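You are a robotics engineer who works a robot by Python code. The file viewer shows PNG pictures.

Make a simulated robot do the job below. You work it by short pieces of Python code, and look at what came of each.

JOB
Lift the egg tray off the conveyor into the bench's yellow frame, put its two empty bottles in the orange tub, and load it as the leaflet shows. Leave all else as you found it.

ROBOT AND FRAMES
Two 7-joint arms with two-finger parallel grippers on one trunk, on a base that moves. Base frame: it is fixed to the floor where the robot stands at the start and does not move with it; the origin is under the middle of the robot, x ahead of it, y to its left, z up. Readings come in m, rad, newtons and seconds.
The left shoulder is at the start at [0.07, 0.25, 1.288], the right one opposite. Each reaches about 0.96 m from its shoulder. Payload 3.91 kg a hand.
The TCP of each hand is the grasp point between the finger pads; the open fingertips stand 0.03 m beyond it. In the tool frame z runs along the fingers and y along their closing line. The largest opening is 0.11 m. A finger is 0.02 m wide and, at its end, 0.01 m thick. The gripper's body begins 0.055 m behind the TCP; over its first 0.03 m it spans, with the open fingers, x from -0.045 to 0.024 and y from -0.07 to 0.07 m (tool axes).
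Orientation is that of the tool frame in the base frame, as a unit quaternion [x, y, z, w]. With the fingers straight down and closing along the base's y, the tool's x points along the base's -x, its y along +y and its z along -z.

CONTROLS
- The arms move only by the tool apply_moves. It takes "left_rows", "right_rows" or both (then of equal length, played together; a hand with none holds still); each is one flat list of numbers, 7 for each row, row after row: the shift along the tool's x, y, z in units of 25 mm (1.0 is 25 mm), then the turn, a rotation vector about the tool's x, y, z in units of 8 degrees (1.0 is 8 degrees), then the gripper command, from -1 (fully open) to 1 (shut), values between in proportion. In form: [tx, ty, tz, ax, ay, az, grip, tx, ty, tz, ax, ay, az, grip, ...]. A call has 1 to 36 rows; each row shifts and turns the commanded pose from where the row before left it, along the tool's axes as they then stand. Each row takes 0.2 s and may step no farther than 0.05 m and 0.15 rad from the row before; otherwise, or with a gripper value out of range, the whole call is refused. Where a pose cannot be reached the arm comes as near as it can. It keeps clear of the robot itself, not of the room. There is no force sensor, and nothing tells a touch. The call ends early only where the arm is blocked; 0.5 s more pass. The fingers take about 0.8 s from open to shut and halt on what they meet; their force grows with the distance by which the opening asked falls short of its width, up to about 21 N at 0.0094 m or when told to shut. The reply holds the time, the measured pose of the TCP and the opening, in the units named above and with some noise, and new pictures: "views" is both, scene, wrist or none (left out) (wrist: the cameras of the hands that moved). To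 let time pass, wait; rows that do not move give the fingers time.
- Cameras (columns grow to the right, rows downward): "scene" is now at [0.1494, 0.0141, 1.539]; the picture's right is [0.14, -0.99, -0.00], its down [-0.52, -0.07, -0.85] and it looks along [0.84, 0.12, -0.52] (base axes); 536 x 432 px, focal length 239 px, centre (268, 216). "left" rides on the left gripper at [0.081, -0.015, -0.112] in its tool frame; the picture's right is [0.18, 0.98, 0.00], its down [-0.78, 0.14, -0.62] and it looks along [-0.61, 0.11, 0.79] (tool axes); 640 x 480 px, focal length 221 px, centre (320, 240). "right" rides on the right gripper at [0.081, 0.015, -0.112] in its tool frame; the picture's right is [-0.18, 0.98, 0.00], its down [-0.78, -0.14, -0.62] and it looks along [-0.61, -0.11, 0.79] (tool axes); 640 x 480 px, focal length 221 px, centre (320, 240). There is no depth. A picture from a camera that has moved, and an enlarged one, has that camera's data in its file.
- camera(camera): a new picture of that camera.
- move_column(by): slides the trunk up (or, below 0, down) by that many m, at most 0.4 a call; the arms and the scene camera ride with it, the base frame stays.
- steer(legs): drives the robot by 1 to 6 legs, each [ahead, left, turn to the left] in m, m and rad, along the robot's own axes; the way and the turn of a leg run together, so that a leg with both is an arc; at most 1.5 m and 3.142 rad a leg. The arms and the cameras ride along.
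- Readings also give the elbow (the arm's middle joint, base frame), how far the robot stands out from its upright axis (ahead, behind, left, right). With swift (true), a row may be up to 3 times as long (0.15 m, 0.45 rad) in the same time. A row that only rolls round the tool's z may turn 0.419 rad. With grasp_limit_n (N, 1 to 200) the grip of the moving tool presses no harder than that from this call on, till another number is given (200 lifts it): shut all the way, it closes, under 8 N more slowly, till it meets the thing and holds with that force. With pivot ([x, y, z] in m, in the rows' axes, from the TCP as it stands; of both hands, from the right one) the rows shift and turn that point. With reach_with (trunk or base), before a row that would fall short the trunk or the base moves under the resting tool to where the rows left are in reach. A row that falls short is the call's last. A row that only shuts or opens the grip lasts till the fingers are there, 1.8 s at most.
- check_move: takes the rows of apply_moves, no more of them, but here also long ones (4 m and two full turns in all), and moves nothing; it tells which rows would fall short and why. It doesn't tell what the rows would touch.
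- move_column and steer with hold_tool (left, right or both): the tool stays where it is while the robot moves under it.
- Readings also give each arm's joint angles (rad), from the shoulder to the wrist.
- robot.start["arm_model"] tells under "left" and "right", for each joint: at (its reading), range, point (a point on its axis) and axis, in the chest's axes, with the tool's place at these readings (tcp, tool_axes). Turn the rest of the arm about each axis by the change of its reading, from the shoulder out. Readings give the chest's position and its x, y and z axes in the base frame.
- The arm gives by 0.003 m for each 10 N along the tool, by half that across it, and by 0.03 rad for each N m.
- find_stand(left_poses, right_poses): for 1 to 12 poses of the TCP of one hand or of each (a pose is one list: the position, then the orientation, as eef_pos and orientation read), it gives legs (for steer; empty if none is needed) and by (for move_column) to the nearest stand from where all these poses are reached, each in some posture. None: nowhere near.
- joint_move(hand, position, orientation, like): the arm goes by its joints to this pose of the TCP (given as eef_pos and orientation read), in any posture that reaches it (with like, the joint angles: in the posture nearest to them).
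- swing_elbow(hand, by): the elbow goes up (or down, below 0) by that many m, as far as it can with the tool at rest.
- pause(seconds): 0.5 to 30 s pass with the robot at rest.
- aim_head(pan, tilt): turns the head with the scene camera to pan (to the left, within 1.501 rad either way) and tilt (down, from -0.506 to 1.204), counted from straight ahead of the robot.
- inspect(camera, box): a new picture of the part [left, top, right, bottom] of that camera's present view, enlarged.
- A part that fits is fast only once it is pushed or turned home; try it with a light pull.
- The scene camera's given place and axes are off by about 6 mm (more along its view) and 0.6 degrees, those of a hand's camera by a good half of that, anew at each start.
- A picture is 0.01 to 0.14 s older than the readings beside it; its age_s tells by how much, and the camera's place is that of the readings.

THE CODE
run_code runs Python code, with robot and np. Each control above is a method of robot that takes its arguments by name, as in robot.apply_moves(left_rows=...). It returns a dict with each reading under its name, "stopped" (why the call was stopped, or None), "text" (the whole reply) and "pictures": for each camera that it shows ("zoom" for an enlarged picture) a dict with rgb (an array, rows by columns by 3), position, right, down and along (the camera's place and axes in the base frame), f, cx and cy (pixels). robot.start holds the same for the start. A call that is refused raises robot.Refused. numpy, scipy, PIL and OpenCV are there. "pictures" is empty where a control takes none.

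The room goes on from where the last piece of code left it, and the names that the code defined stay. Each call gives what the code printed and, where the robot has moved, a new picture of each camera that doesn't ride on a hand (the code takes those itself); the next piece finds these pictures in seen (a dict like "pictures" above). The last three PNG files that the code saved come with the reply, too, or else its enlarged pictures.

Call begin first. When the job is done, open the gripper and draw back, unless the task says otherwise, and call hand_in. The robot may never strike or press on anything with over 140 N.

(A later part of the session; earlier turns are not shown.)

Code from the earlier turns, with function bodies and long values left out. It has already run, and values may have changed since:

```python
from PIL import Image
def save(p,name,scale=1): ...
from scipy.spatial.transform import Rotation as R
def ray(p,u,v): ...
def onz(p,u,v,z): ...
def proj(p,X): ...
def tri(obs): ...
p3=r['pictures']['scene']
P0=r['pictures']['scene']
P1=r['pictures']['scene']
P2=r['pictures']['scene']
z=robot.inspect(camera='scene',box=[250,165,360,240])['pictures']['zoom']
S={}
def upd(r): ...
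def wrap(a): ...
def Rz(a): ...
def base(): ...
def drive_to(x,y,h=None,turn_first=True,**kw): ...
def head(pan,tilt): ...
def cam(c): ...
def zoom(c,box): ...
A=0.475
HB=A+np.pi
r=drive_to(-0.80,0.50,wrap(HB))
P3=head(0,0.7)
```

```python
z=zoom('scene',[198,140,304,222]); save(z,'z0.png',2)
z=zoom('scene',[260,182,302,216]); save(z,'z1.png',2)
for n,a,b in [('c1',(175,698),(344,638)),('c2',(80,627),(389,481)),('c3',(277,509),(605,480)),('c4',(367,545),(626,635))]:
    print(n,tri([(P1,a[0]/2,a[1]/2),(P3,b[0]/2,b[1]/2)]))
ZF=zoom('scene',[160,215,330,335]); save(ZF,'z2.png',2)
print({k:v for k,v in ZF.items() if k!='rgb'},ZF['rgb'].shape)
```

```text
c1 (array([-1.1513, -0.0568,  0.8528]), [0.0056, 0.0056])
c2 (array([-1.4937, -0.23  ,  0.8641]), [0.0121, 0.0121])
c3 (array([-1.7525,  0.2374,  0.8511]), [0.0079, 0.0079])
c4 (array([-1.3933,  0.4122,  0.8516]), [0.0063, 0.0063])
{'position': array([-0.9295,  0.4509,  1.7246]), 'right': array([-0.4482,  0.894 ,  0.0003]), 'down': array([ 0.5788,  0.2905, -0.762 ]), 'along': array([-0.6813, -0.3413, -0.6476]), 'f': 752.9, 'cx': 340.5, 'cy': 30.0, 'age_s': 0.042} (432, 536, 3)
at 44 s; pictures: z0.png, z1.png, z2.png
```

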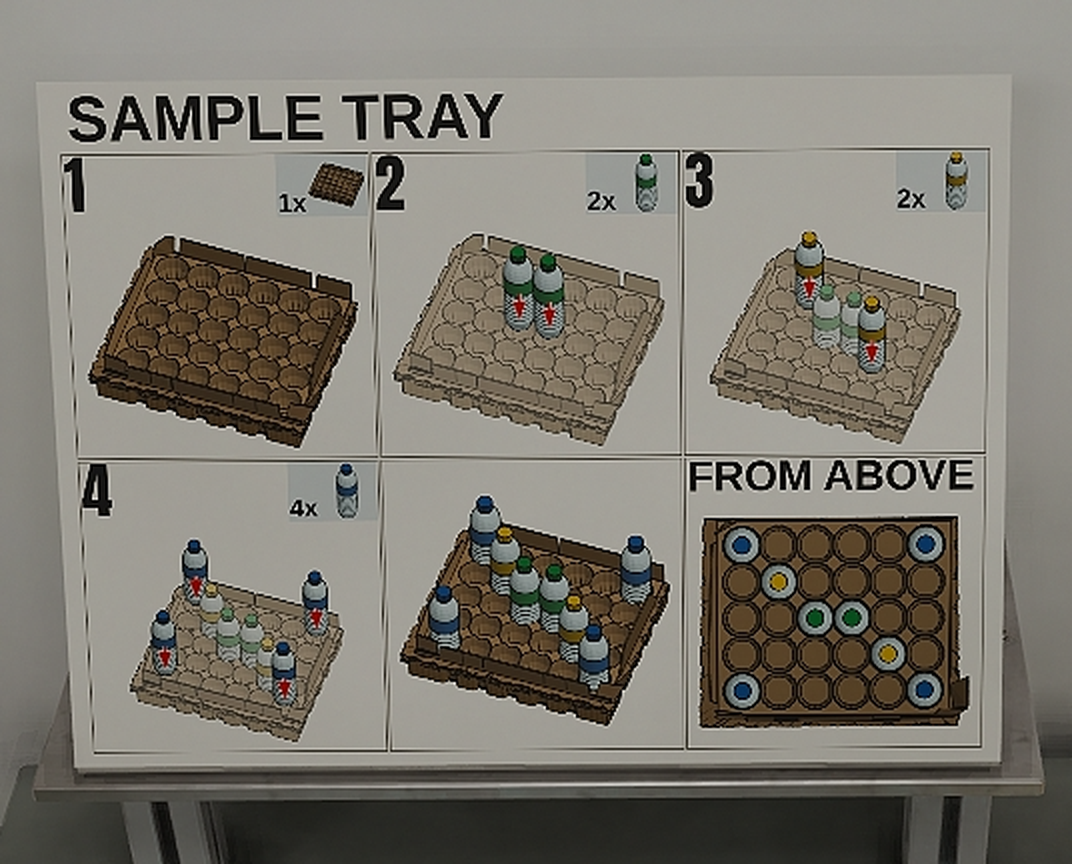

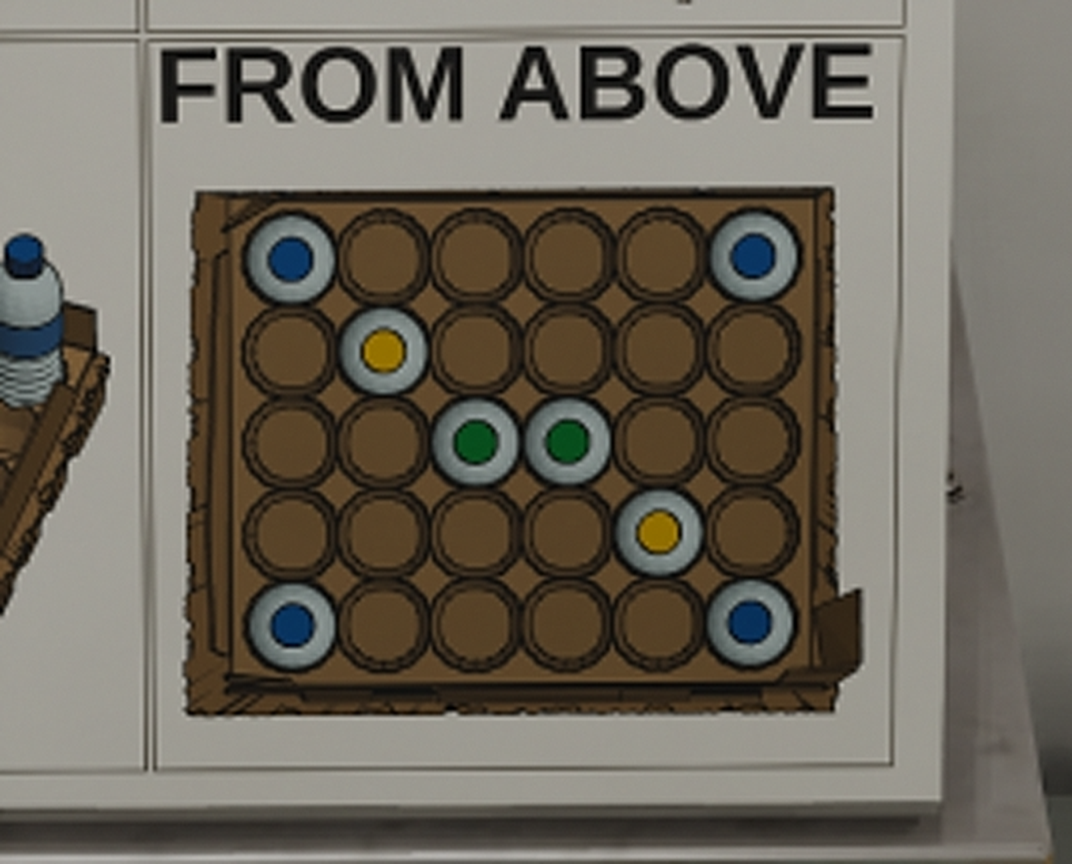

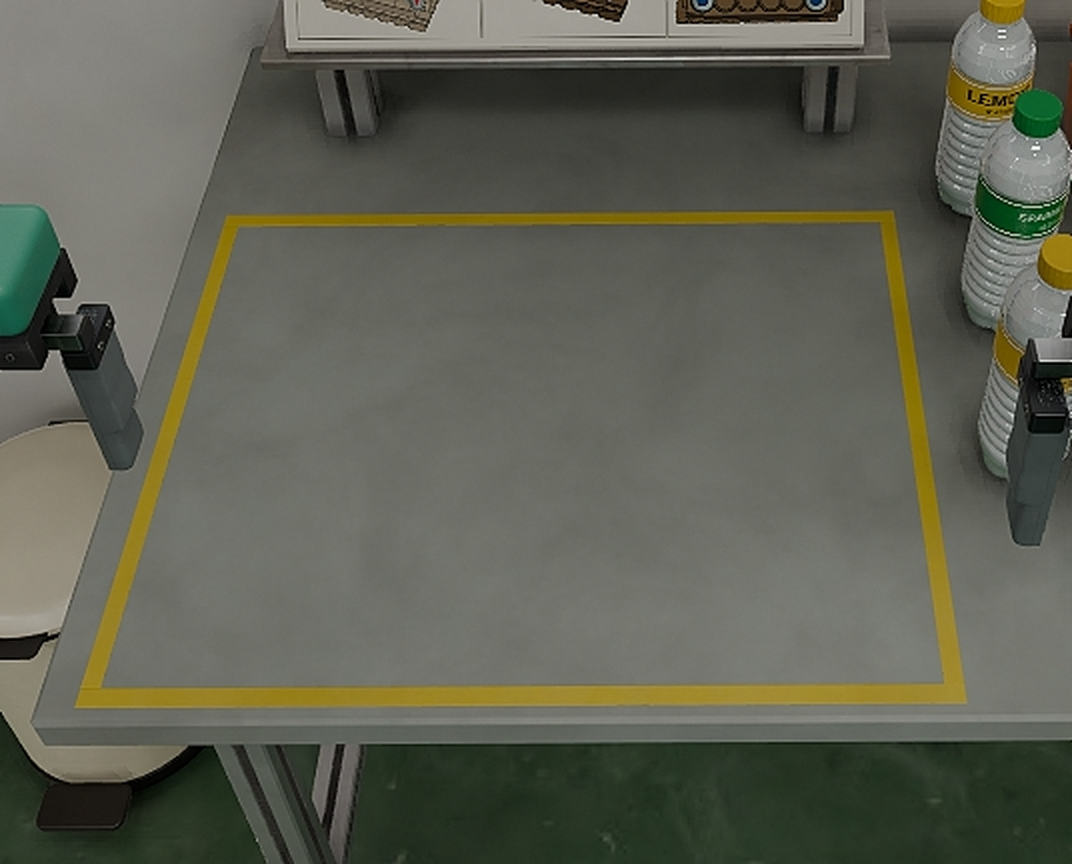

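```python
G={'left':-1.0,'right':-1.0}
def pose(h): return np.array(S[h+'_eef_pos'],float),R.from_quat(S[h+'_orientation']).as_matrix()
RD=np.diag([-1.,1,-1])
def down(yaw): return Rz(yaw)@RD
def seg_rows(p0,R0,p1,R1,n,g):
    rv=R.from_matrix(R0.T@R1).as_rotvec(); rows=[]; Rc=R0.copy()
    for i in range(n):
        t=Rc.T@((p1-p0)/n)/0.025
        rows.append(list(t)+list(rv/n/np.radians(8))+[g]); Rc=Rc@R.from_rotvec(rv/n).as_matrix()
    return rows
def nrows(p0,R0,p1,R1,step,rstep):
    return max(1,int(np.ceil(np.linalg.norm(p1-p0)/step)),int(np.ceil(R.from_matrix(R0.T@R1).magnitude()/rstep)))
def plan(wp,step=0.04,rstep=0.12):
    # wp: {hand:[(p,R,grip or None),...]} same length
    cur={h:pose(h) for h in wp}; out={h:[] for h in wp}; g=dict(G)
    for i in range(len(next(iter(wp.values())))):
        T={}
        for h in wp:
            w=wp[h][i]; p=cur[h][0] if w[0] is None else np.array(w[0],float); Rm=cur[h][1] if len(w)<2 or w[1] is None else w[1]
            if len(w)>2 and w[2] is not None: g[h]=w[2]
            T[h]=(p,Rm)
        n=max(nrows(*cur[h],*T[h],step,rstep) for h in wp)
        for h in wp: out[h]+=seg_rows(*cur[h],*T[h],n,g[h]); cur[h]=T[h]
    return out,cur,g
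def go(wp,step=0.04,rstep=0.12,views='none',quiet=False,**kw):
    out,cur,g=plan(wp,step,rstep); N=len(next(iter(out.values())))
    for i in range(0,N,36):
        a={h+'_rows':[float(x) for row in out[h][i:i+36] for x in row] for h in out}
        r=upd(robot.apply_moves(**a,views=views,**kw))
        if r['stopped']: break
    G.update(g)
    for h in wp:
        p,Rm=pose(h); e=p-cur[h][0]; er=R.from_matrix(Rm@cur[h][1].T).as_rotvec()
        if not quiet or np.linalg.norm(e)>0.004: print(h,'at',p,'err',e,'rot',er,'open',S[h+'_opening'])
    return r
def chk(wp):
    out,cur,g=plan(wp,10,10)
    r=robot.check_move(**{h+'_rows':[float(x) for row in out[h] for x in row] for h in out}); print(r['text']); return r
def rel(x,y,z):
    b=base(); return np.array([b[0],b[1],0])+Rz(b[2])@np.array([x,y,z])
def torel(X):
    b=base(); return (np.array(X)-np.array([b[0],b[1],0]))@Rz(b[2])
h0=base()[2]
for n,(u,v) in dict(c1=(76,709),c2=(227,215),c3=(894,210),c4=(966,703),i1=(103,687),i2=(240,227),i3=(880,223),i4=(944,684)).items(): print(n,torel(onz(ZF,u/2,v/2,0.85)),onz(ZF,u/2,v/2,0.85))
r=go({'left':[(rel(0.58,0.22,1.22),down(h0))],'right':[(rel(0.58,-0.08,1.22),down(h0))]},views='wrist')
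WL=r['pictures']['left'];WR=r['pictures']['right']; save(WL,'l.png',1.5); save(WR,'r.png',1.5)
```

```text
c1 [0.5792 0.3616 0.85  ] [-1.1551 -0.0645  0.85  ]
c2 [0.984  0.3648 0.85  ] [-1.5156 -0.2488  0.85  ]
c3 [ 0.9898 -0.1694  0.85  ] [-1.7601  0.2262  0.85  ]
c4 [ 0.583  -0.1686  0.85  ] [-1.396   0.4077  0.85  ]
i1 [0.5927 0.3495 0.85  ] [-1.1726 -0.0598  0.85  ]
i2 [0.9709 0.3515 0.85  ] [-1.5098 -0.231   0.85  ]
i3 [ 0.9755 -0.1567  0.85  ] [-1.7416  0.2212  0.85  ]
i4 [ 0.5948 -0.157   0.85  ] [-1.4014  0.3921  0.85  ]
left at [-1.221   0.0621  1.2192] err [-0.0018  0.0005 -0.0008] rot [ 0.0019  0.0005 -0.0023] open 0.11
right at [-1.3516  0.3314  1.2197] err [ 0.0021  0.0016 -0.0003] rot [ 0.0005 -0.0019 -0.0003] open 0.11
at 46 s; pictures: scene, l.png, r.png
```

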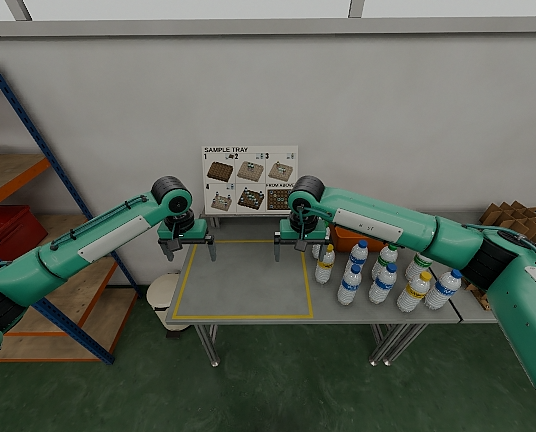

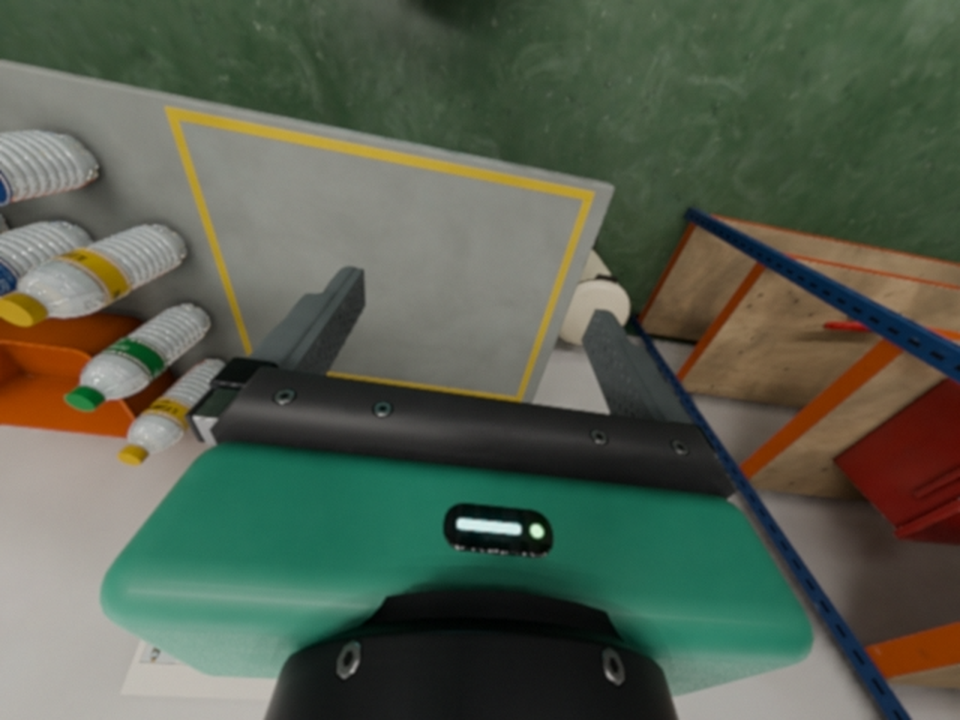

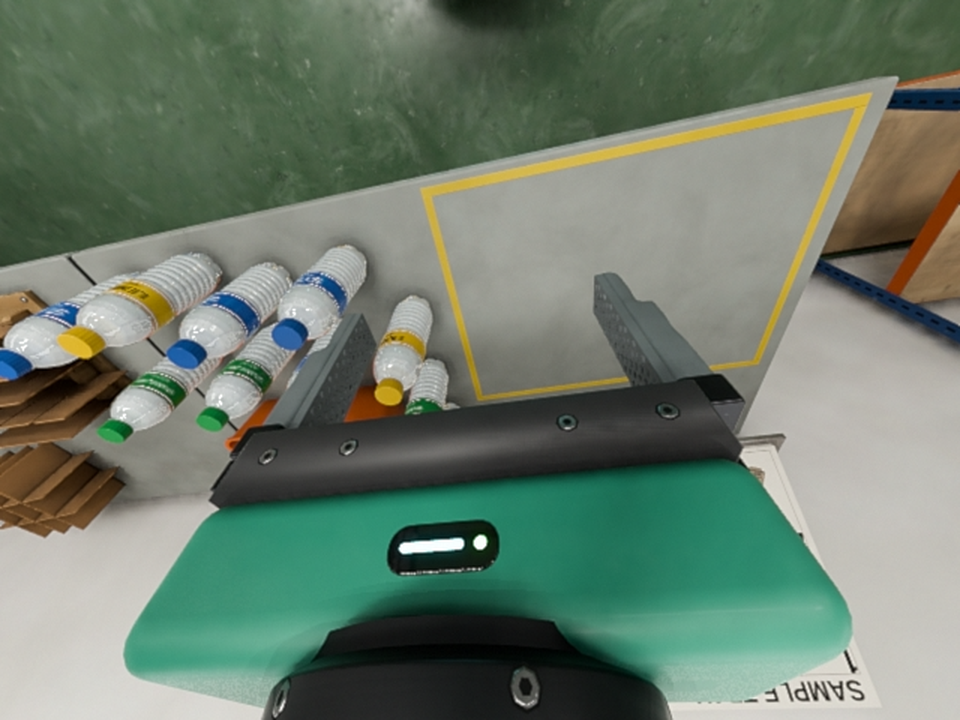

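```python
s=1.5
oL=dict(c1=(596,191),c4=(164,106),c2=(522,402))
oR=dict(c1=(873,92),c4=(420,188),c2=(758,365),c3=(476,401))
oS=dict(c1=(76,709),c2=(227,215),c3=(894,210),c4=(966,703))
for n in oS:
    o=[(ZF,oS[n][0]/2,oS[n][1]/2),(WR,oR[n][0]/s,oR[n][1]/s)]
    if n in oL:o.append((WL,oL[n][0]/s,oL[n][1]/s))
    X,e=tri(o); print(n,X,torel(X),e, tri(o[1:]) if len(o)>2 else '')
    print('  ',[onz(*k,0.85) for k in o])
```

```text
c1 [-1.1439 -0.0561  0.8677] [0.5654 0.359  0.8677] [0.0069, 0.0034, 0.0092] (array([-1.1374, -0.0709,  0.8446]), [0.0026, 0.0026])
   [array([-1.1551, -0.0645,  0.85  ]), array([-1.1411, -0.0675,  0.85  ]), array([-1.1353, -0.0677,  0.85  ])]
c2 [-1.5004 -0.2477  0.8509] [0.9699 0.3706 0.8509] [0.0128, 0.0012, 0.0118] (array([-1.5018, -0.2613,  0.8365]), [0.0044, 0.0044])
   [array([-1.5156, -0.2488,  0.85  ]), array([-1.4998, -0.2493,  0.85  ]), array([-1.4874, -0.2477,  0.85  ])]
c3 [-2.9751 -0.1056 -0.4309] [ 2.2247 -0.4172 -0.4309] [0.003, 0.003] 
   [array([-1.7601,  0.2262,  0.85  ]), array([-1.7383,  0.2286,  0.85  ])]
c4 [-1.3852  0.4062  0.8469] [ 0.5739 -0.1624  0.8469] [0.0112, 0.0027, 0.0088] (array([-1.3839,  0.4089,  0.8332]), [0.0018, 0.0018])
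   [array([-1.396 ,  0.4077,  0.85  ]), array([-1.3818,  0.4064,  0.85  ]), array([-1.3745,  0.3994,  0.85  ])]
at 46 s; pictures: none, as the robot has not moved
```

```python
CAL=[('scene',P1),('scene',P2),('scene',P3),('scene',ZF),('left',WL),('right',WR)]
def ori(yaw,pitch=0,roll=0):
    # pitch>0: fingers swing forward (away from the robot)
    return Rz(yaw)@R.from_euler('y',-pitch).as_matrix()@R.from_euler('x',roll).as_matrix()@RD
sets=[((0.70,0.27,1.22,0.0,-0.35),(0.70,-0.07,1.22,0.0,-0.35)),
      ((0.66,0.30,1.15,-0.7,0),(0.66,-0.08,1.2,0.7,0)),
      ((0.74,0.25,1.2,0.5,0),(0.62,-0.15,1.25,0.2,0.2)),
      ((0.62,0.36,1.25,-0.2,0.2),(0.74,0.0,1.2,-0.5,0)),
      ((0.72,0.26,1.05,0.0,0),(0.72,-0.02,1.10,0.0,0)),
      ((0.55,0.36,1.25,0.0,0),(0.5,-0.30,1.25,0.0,0))]
for l,rr in sets:
    r=go({'left':[(rel(*l[:3]),ori(h0+l[3],l[4]))],'right':[(rel(*rr[:3]),ori(h0+rr[3],rr[4]))]},quiet=True)
    if r['stopped']: break
    upd(robot.pause(seconds=0.5))
    CAL+=[('left',cam('left')),('right',cam('right'))]
for pan,tilt in [(0.6,0.7),(-0.6,0.7),(0,1.1),(0,0.4),(0.1,0.8)]:
    head(pan,tilt); upd(robot.pause(seconds=0.5)); CAL.append(('scene',cam('scene')))
def sheet(ps,name,cols=3,w=480):
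    ims=[Image.fromarray(p['rgb'] if isinstance(p,dict) else p) for p in ps]; ims=[i.resize((w,int(w*i.height/i.width))) for i in ims]
    hh=max(i.height for i in ims); M=Image.new('RGB',(cols*w,hh*((len(ims)+cols-1)//cols)))
    for k,i in enumerate(ims): M.paste(i,((k%cols)*w,(k//cols)*hh))
    M.save(name)
sheet([p for c,p in CAL[6:]],'s.png',4,400)
```

```text
left at [-1.3301 -0.035   1.0517] err [-0.0036  0.0018  0.0017] rot [ 0.0029 -0.0034 -0.0047] open 0.11
left at [-1.126  -0.049   1.2486] err [ 0.0037  0.0011 -0.0014] rot [-0.0005  0.0019  0.0016] open 0.11
right at [-1.3785  0.5667  1.2523] err [0.0022 0.0043 0.0023] rot [ 0.0009 -0.0039 -0.0028] open 0.11
at 74 s; pictures: scene, s.png
```

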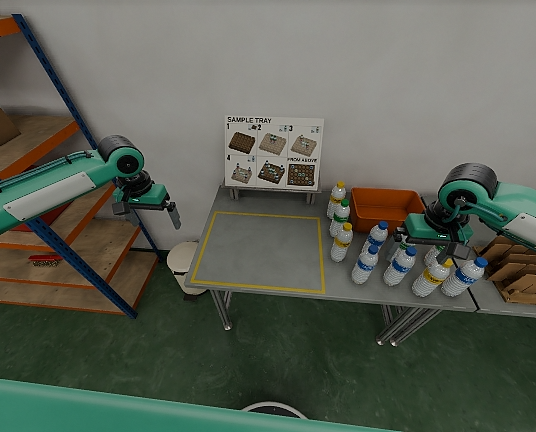

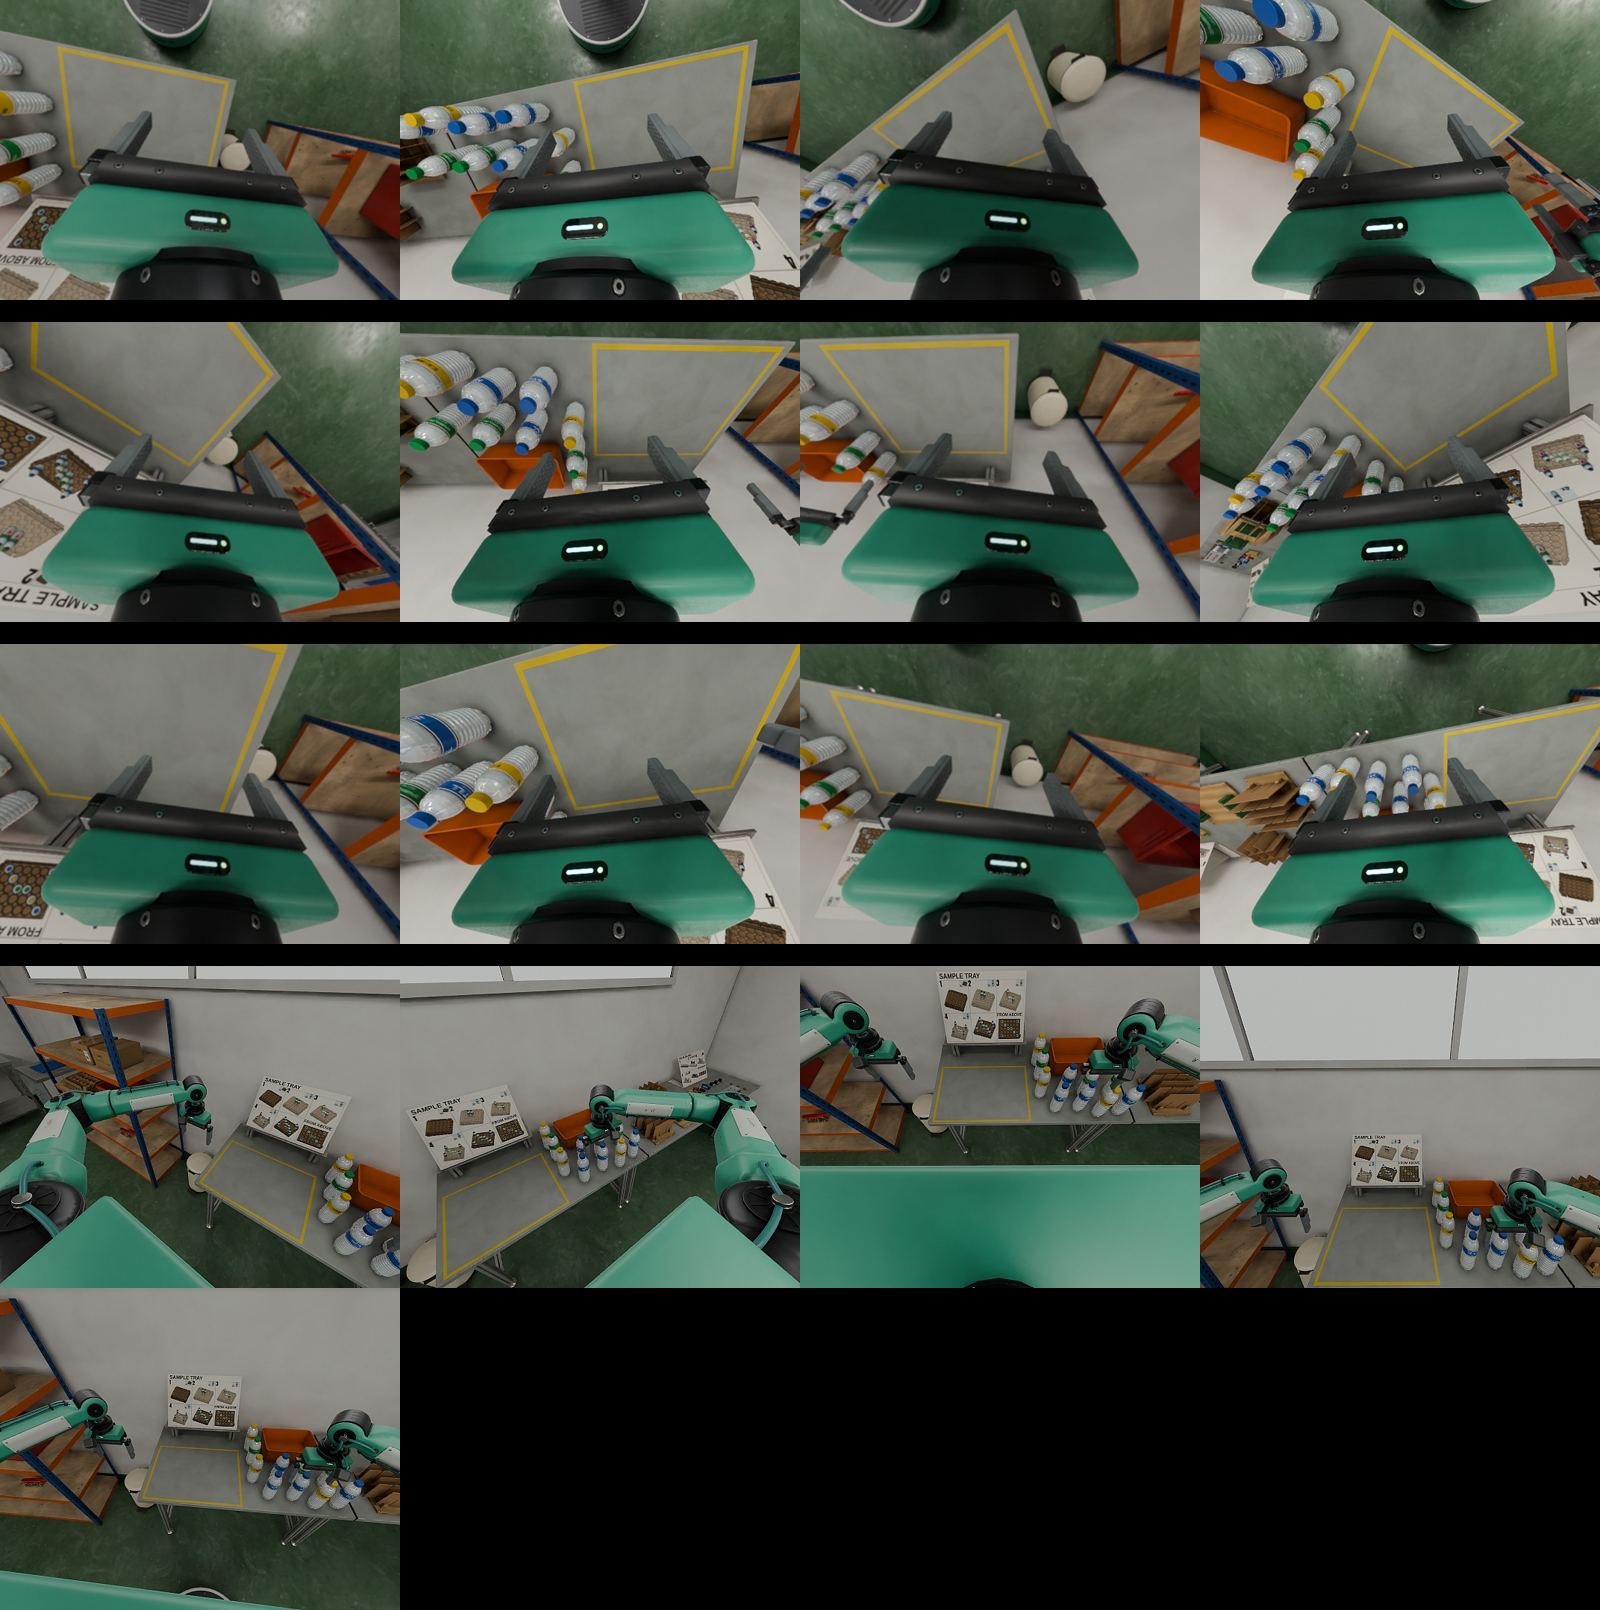

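```python
from scipy.optimize import least_squares
from scipy.ndimage import map_coordinates
import cv2
CORR={c:np.zeros(6) for c in('scene','left','right')}
def fix(p,c,corr=None):
    k=CORR[c] if corr is None else corr
    M=np.stack([p['right'],p['down'],p['along']],1); U,_,Vt=np.linalg.svd(M); M=U@Vt
    M2=M@R.from_rotvec(k[3:6]).as_matrix()
    q=dict(p); q.update(position=np.array(p['position'])+M@k[:3],right=M2[:,0],down=M2[:,1],along=M2[:,2]); return q
def rect(f):
    x,y,z,a,w,d=f
    return np.array([[x,y,z]+Rz(a)@np.array([sx*d/2,sy*w/2,0]) for sx,sy in[(-1,1),(1,1),(1,-1),(-1,-1)]])
def yellow(p):
    a=p['rgb'].astype(float); return (np.minimum(a[...,0],a[...,1]*1.15)-a[...,2])/(a.sum(2)/3+20)*(a[...,1]>0.66*a[...,0])
def collect(c,p,f,win):
    q=fix(p,c); C=rect(f); Y=yellow(p); H,W=Y.shape; out=[]
    for i in range(4):
        a,b=C[i],C[(i+1)%4]; n=np.cross(b-a,[0,0,1]); n/=np.linalg.norm(n)
        for t in np.linspace(0.07,0.93,25):
            s=np.linspace(-win,win,81); X=a+(b-a)*t+s[:,None]*n
            if ((X-q['position'])@q['along']).min()<0.05: continue
            uv=proj(q,X)
            if uv.min()<2 or uv[:,0].max()>W-2 or uv[:,1].max()>H-2: continue
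            y=map_coordinates(Y,[uv[:,1]-0.5,uv[:,0]-0.5],order=1)
            if y.max()<0.3 or max(abs(y[0]),abs(y[-1]))>0.25*y.max()+0.05: continue
            w=np.clip(y-0.4*y.max(),0,None); wid=(w>0).sum()*(s[1]-s[0])
            if wid>0.022 or wid<0.008: continue
            sc=(w*s).sum()/w.sum(); out.append((i,*proj(q,a+(b-a)*t+sc*n)))
    return np.array(out)
FR=np.array([-1.45,0.082,0.845,h0,0.52,0.393])
for it,win in enumerate([0.035,0.022,0.018]):
    OBS=[collect(c,p,FR,win) for c,p in CAL]
    def res(x,parts=False):
        f=x[:6]; C=rect(f); cr=dict(scene=x[6:12],left=x[12:18],right=x[18:24]); out=[]
        for (c,p),o in zip(CAL,OBS):
            if len(o)==0: out.append(np.zeros(0)); continue
            q=fix(p,c,cr[c]); M=np.stack([q['right'],q['down'],q['along']],1)
            Cc=(C-q['position'])@M; N=np.cross(Cc,np.roll(Cc,-1,0)); N/=np.linalg.norm(N[:,:2],axis=1)[:,None]
            d=np.c_[(o[:,1]-p['cx'])/p['f'],(o[:,2]-p['cy'])/p['f'],np.ones(len(o))]
            out.append((N[o[:,0].astype(int)]*d).sum(1)*230)
        if parts: return out
        pr=np.r_[x[6:9]/0.006,x[9:12]/0.01,x[12:15]/0.0035,x[15:18]/0.006,x[18:21]/0.0035,x[21:24]/0.006]
        return np.r_[np.concatenate(out),pr*1.0]
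    sol=least_squares(res,np.r_[FR,CORR['scene'],CORR['left'],CORR['right']],loss='soft_l1',f_scale=1.0,x_scale=0.01)
    FR=sol.x[:6]; CORR=dict(scene=sol.x[6:12],left=sol.x[12:18],right=sol.x[18:24])
    print(FR,CORR)
print([(c[0],len(o),round(float(np.sqrt((e**2).mean())),2)) for (c,p),o,e in zip(CAL,OBS,res(sol.x,True)) if len(o)])
```

```text
[-1.4425  0.0786  0.8487 -2.6729  0.5187  0.3883] {'scene': array([ 0.0013, -0.0001,  0.0004, -0.0096, -0.0077,  0.0027]), 'left': array([-0.0001,  0.0027, -0.0002, -0.0064, -0.0088, -0.0035]), 'right': array([ 0.0023,  0.0002,  0.0004, -0.0028, -0.006 , -0.0006])}
[-1.4425  0.0786  0.8487 -2.673   0.5186  0.3883] {'scene': array([ 0.0012, -0.0002,  0.0005, -0.0098, -0.0076,  0.0027]), 'left': array([ 0.0001,  0.0025,  0.    , -0.0065, -0.0092, -0.0036]), 'right': array([ 0.0022,  0.0002,  0.0006, -0.0026, -0.0058, -0.0006])}
[-1.4425  0.0786  0.8487 -2.673   0.5186  0.3883] {'scene': array([ 0.0011, -0.0002,  0.0006, -0.0098, -0.0076,  0.0027]), 'left': array([ 0.0001,  0.0025,  0.0001, -0.0065, -0.0092, -0.0036]), 'right': array([ 0.0022,  0.0004,  0.0007, -0.0023, -0.0057, -0.0006])}
[('s', 25, 0.21), ('s', 8, 0.19), ('s', 75, 0.07), ('s', 100, 0.07), ('l', 77, 0.45), ('r', 92, 0.29), ('l', 71, 0.34), ('r', 75, 0.32), ('l', 60, 0.35), ('r', 70, 0.21), ('l', 59, 0.39), ('r', 93, 0.24), ('l', 91, 0.41), ('r', 63, 0.31), ('l', 41, 0.53), ('r', 65, 0.66), ('l', 79, 0.37), ('r', 70, 0.23), ('s', 75, 0.08), ('s', 78, 0.1), ('s', 75, 0.08), ('s', 50, 0.09), ('s', 75, 0.07)]
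at 74 s; pictures: none, as the robot has not moved
```

```python
HB=FR[3]; A=HB+np.pi
def B(x,y,z): return np.array([FR[0],FR[1],0])+Rz(HB)@np.array([x,y,z])
def toB(X): return (np.array(X)-np.array([FR[0],FR[1],0]))@Rz(HB)
def C(x,y,z): return Rz(A)@np.array([x,y,z])
def toC(X): return np.array(X)@Rz(A)
_cam=cam;_zoom=zoom;_head=head
def cam(c): return fix(_cam(c),c)
def zoom(c,box): return fix(_zoom(c,box),c)
def head(pan,tilt): return fix(_head(pan,tilt),'scene')
p0=fix(P0,'scene'); p3f=fix(p3,'scene')
for n,a,b in [('cap1',(508,372),(503,208)),('cap2',(532,365),(530,201)),('boxFL',(598,590),(610,445)),('boxBL',(545,504),(546,365)),('post',(680,378),(718,175)),('guard',(352,640),(308,470)),('rod',(440,648),(432,514)),('trayFL',(462,483),(445,340)),('flap',(568,350),(578,197)),('bottle',(375,448),(342,286))]:
    X,e=tri([(p0,a[0]/2,a[1]/2),(p3f,b[0]/2,b[1]/2)]); print(n,toC(X),e)
for n,(u,v) in dict(post=(640,590),leg=(472,628),guardfoot=(440,685),panelfoot=(800,450),boxleg=(585,565)).items(): print(n,toC(onz(p3f,u/2,v/2,0)))
print(toC(B(0,0,0)))
```

```text
cap1 [ 1.0218 -0.4333  1.0072] [0.0009, 0.0009]
cap2 [ 1.0225 -0.4982  1.0065] [0.0011, 0.0011]
boxFL [ 0.4718 -0.3639  0.8894] [0.0016, 0.0016]
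boxBL [ 0.7533 -0.3976  0.806 ] [0.0001, 0.0001]
post [ 0.6324 -0.6069  1.1914] [0.001, 0.001]
guard [0.4837 0.0357 1.0764] [0.0015, 0.0015]
rod [ 0.5751 -0.0687  0.7324] [0.0039, 0.0039]
trayFL [ 0.8616 -0.2285  0.8585] [0.0048, 0.0048]
flap [ 1.1485 -0.6858  0.9179] [0.0054, 0.0054]
bottle [ 0.9112 -0.0752  1.0039] [0.0001, 0.0001]
post [ 0.4485 -0.5834  0.    ]
leg [ 0.5814 -0.0641  0.    ]
guardfoot [0.4783 0.0752 0.    ]
panelfoot [ 0.6229 -1.4409  0.    ]
boxleg [ 0.5985 -0.4696  0.    ]
[-1.2515  0.7216  0.    ]
at 74 s; pictures: none, as the robot has not moved
```

```python
r=go({'left':[(rel(0.45,0.25,1.33),ori(h0))],'right':[(rel(0.45,-0.25,1.33),ori(h0))]})
print(S['stands out'],S['left_elbow'],S['right_elbow'])
X=C(-0.35,0.1,0); drive_to(X[0],X[1],None)
drive_to(X[0],X[1],A+1.57)
X=C(-0.08,-0.25,0); drive_to(X[0],X[1],A)
Q1=head(-0.1,0.75); save(Q1,'a1.png',2)
print(toC([*base()[:2],0]),base()[2]-A)
```

```text
left at [-1.0892  0.0919  1.3308] err [ 0.0004 -0.0012  0.0008] rot [-0.0058 -0.0014 -0.0023] open 0.11
right at [-1.3161  0.5387  1.3282] err [-0.0025 -0.0014 -0.0018] rot [-0.0033  0.0054  0.0035] open 0.11
[0.501, 0.29, 0.654, 0.655] [-0.8069, -0.1328, 1.433] [-1.3195, 0.9046, 1.4298]
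base [-0.3576 -0.066  -2.67  ]
base [-0.3586 -0.0643  2.002 ]
base [ 0.0376 -0.247   0.485 ]
[-0.078  -0.2372  0.    ] 0.016415439335504378
at 92 s; pictures: scene, a1.png
```

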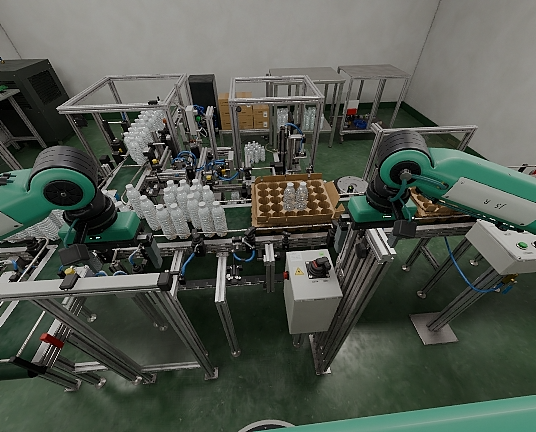

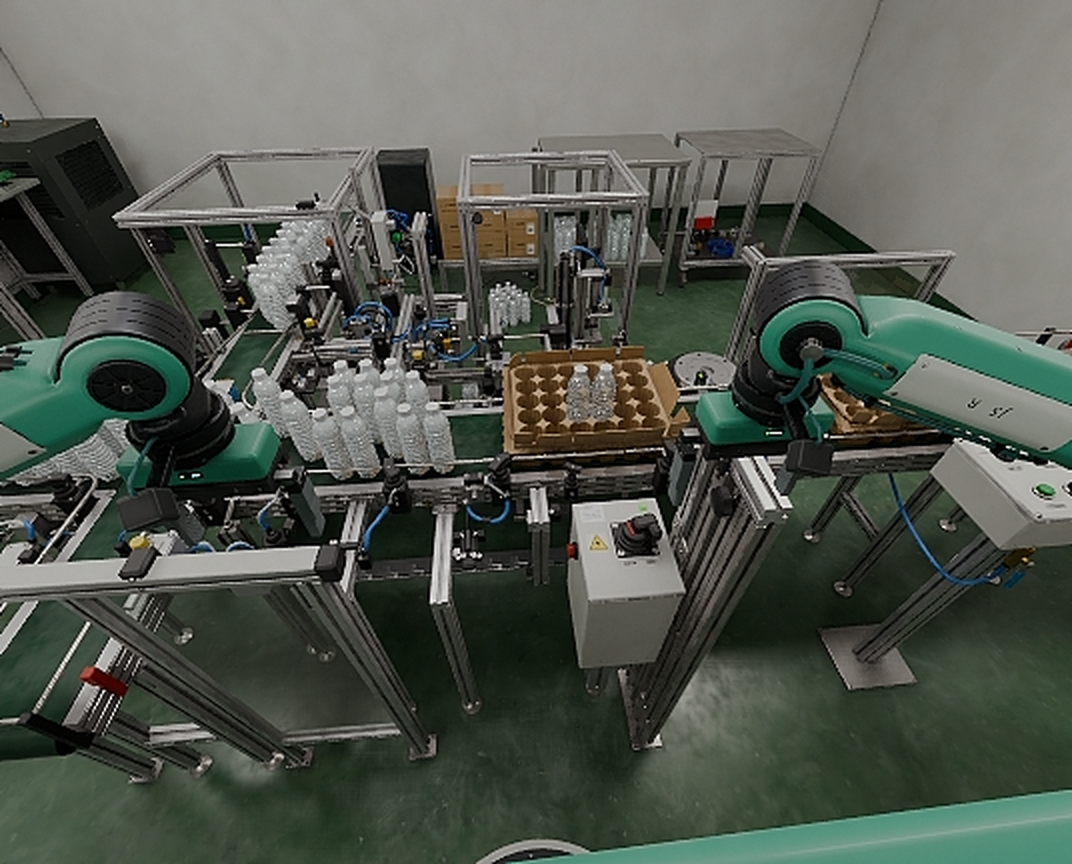

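```python
ZA=zoom('scene',[240,160,355,250]); save(ZA,'z0.png',2)
ZA2=zoom('scene',[200,210,410,385]); save(ZA2,'z1.png',2)
p=cam('right'); WRa=p; save(p,'r.png',1.5)
```

```text
at 92 s; pictures: z0.png, z1.png, r.png
```

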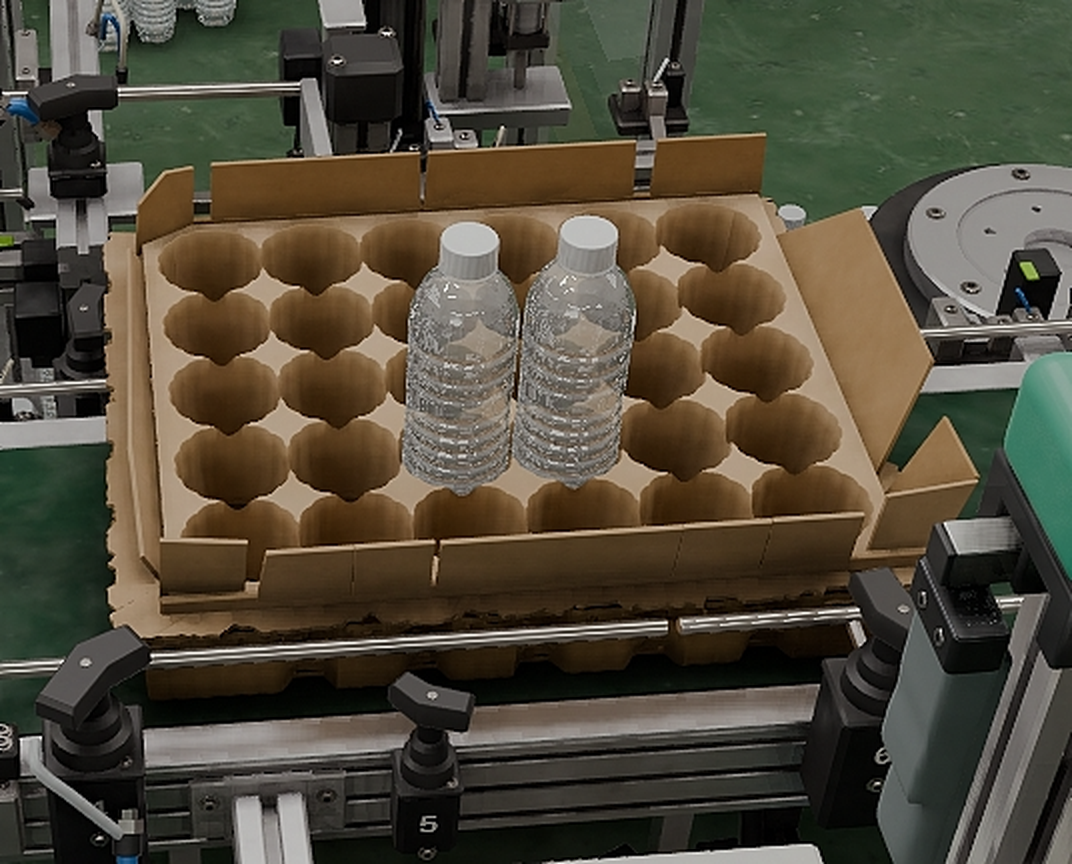

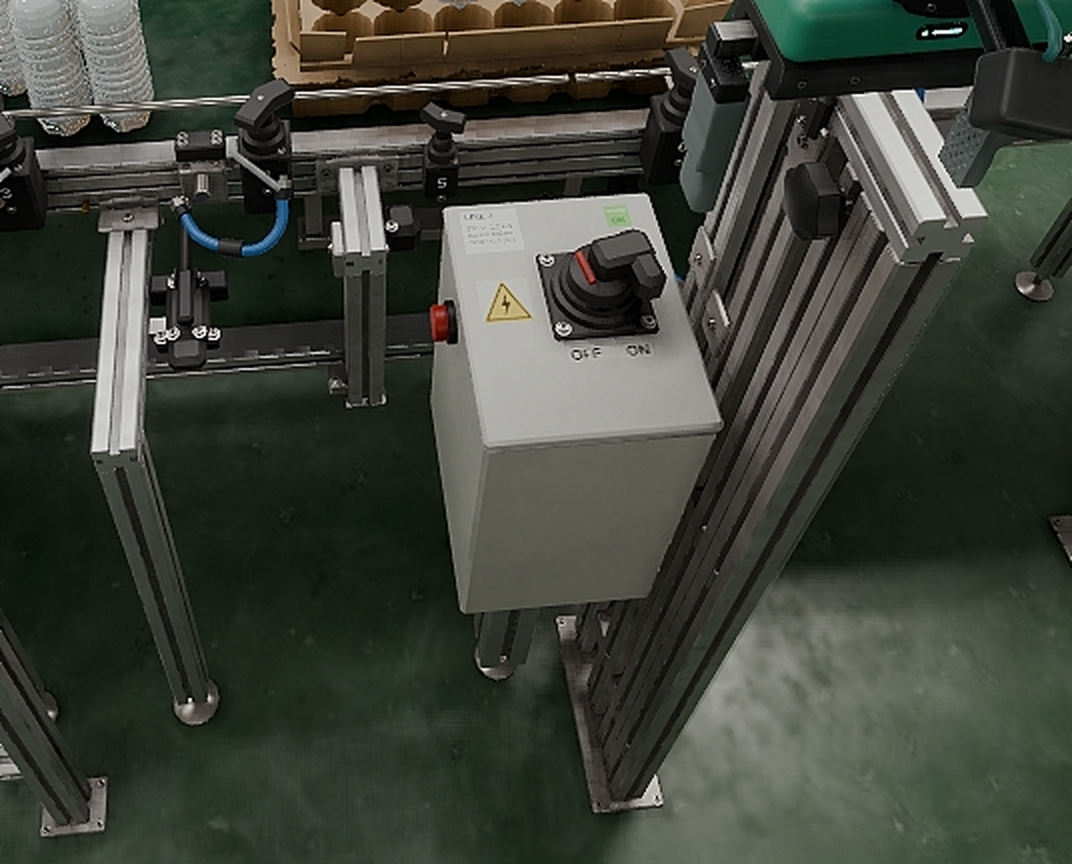

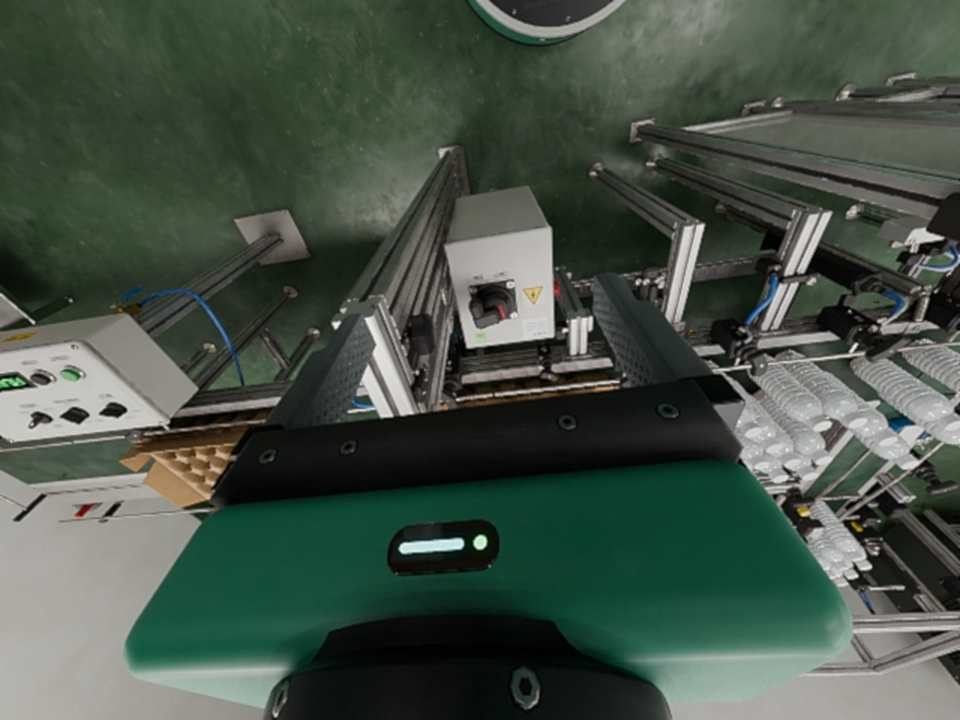

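```python
r=go({'left':[(C(0.55,-0.05,1.33),ori(A,-0.6))],'right':[(C(0.66,-0.42,1.33),ori(A,0.15))]})
upd(robot.pause(seconds=0.5))
WLb=cam('left'); WRb=cam('right'); save(WLb,'l.png',1.5); save(WRb,'r.png',1.5)
print(toC(S['left_elbow']),toC(S['right_elbow']))
```

```text
left at [0.5124 0.2068 1.3283] err [-0.0009  0.003  -0.0017] rot [-0.0011  0.0075 -0.0017] open 0.11
right at [ 0.7802 -0.0739  1.3254] err [ 0.0017  0.0028 -0.0046] rot [-0.0074  0.0103  0.0008] open 0.11
[0.352  0.1714 1.5175] [ 0.3558 -0.6596  1.4431]
at 95 s; pictures: scene, l.png, r.png
```

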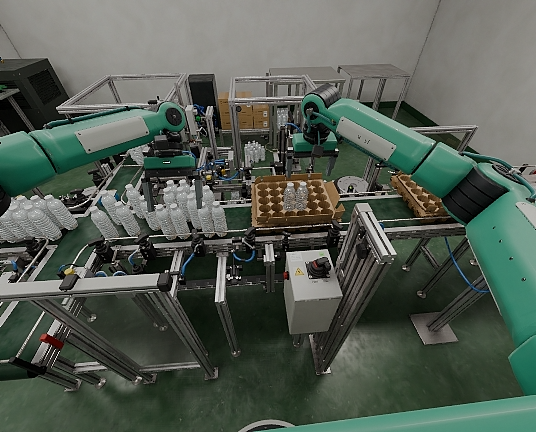

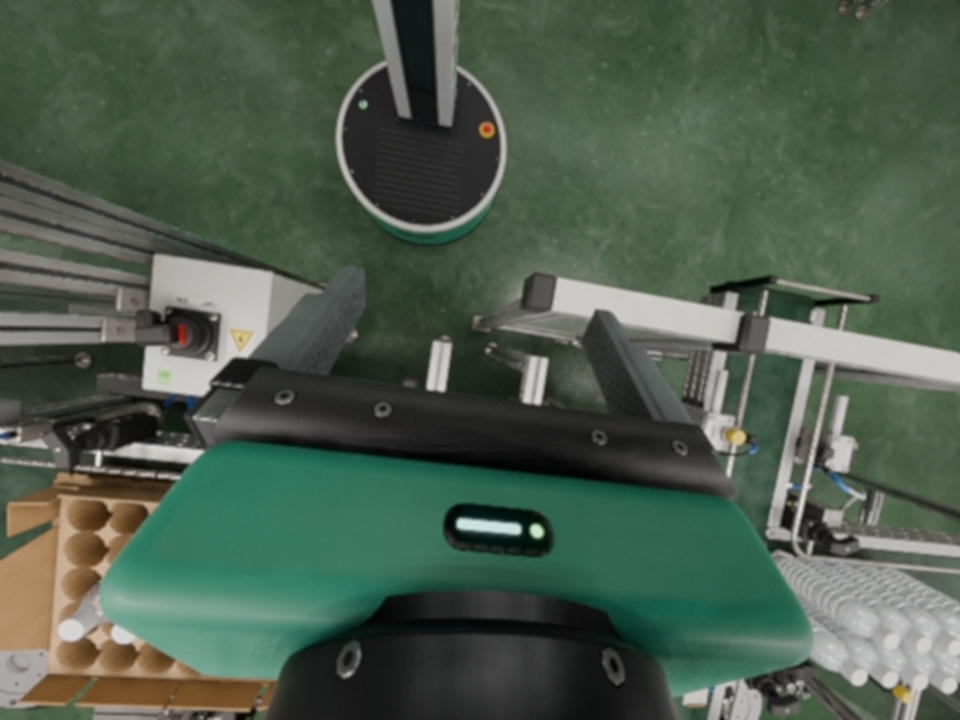

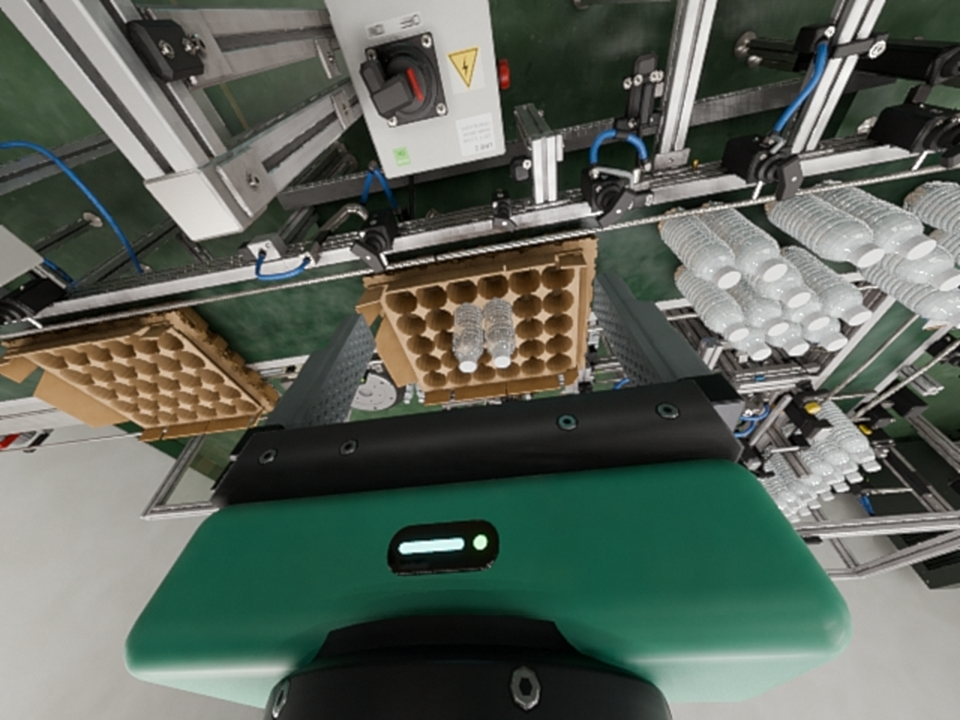

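```python
ZRb=zoom('right',[225,140,415,282]); save(ZRb,'z0.png',2)
ZA3=zoom('scene',[300,185,420,285]); save(ZA3,'z1.png',2)
s=1.5
for z in (0.2,0.25,0.3):
    P=np.array([torel(onz(WLb,u/s,v/s,z)) for u,v in [(336,135),(425,230),(507,140),(360,195),(490,195),(350,92),(492,92)]])
    f=least_squares(lambda x:np.hypot(P[:,0]-x[0],P[:,1]-x[1])-x[2],[0,0,0.3]); print(z,f.x)
for n,o in dict(boxFL=[(ZA2,243,224),(WRa,552/s,226/s),(WLb,272/s,270/s)],boxFR=[(ZA2,361,214),(WRa,445/s,243/s),(WLb,153/s,253/s)],
   boxBL=[(ZA2,221.5,104),(WRa,554/s,337/s),(WRb,503/s,153/s)],boxbot=[(ZA2,232,306),(WRa,528/s,186/s)],
   postFL=[(ZA2,453,116),(WRa,385/s,297/s)],guard=[(Q1,330/2,560/2),(WLb,538/s,290/s)],rod=[(ZA2,58,227),(WRa,694/s,224/s),(WLb,442/s,341/s)],
   sw=[(ZA2,310,122),(WRb,385/s,93/s)]).items():
    X,e=tri(o); print(n,toC(X),e)
```

```text
0.2 [-0.049  -0.0114  0.304 ]
0.25 [-0.0223 -0.0046  0.292 ]
0.3 [0.0045 0.0023 0.28  ]
boxFL [ 0.4851 -0.3787  0.8581] [0.0006, 0.0007, 0.0012]
boxFR [ 0.487  -0.5648  0.8564] [0.0005, 0.0015, 0.0017]
boxBL [ 0.7218 -0.3794  0.849 ] [0.0009, 0.0004, 0.0005]
boxbot [ 0.4882 -0.3827  0.5186] [0.0003, 0.0003]
postFL [ 0.3973 -0.5522  1.2294] [0.0016, 0.0016]
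guard [0.4792 0.0349 1.073 ] [0.0011, 0.0011]
rod [ 0.5648 -0.0764  0.7399] [0.0006, 0.0011, 0.0011]
sw [ 0.614  -0.5078  0.928 ] [0.0032, 0.0032]
at 95 s; pictures: z0.png, z1.png
```

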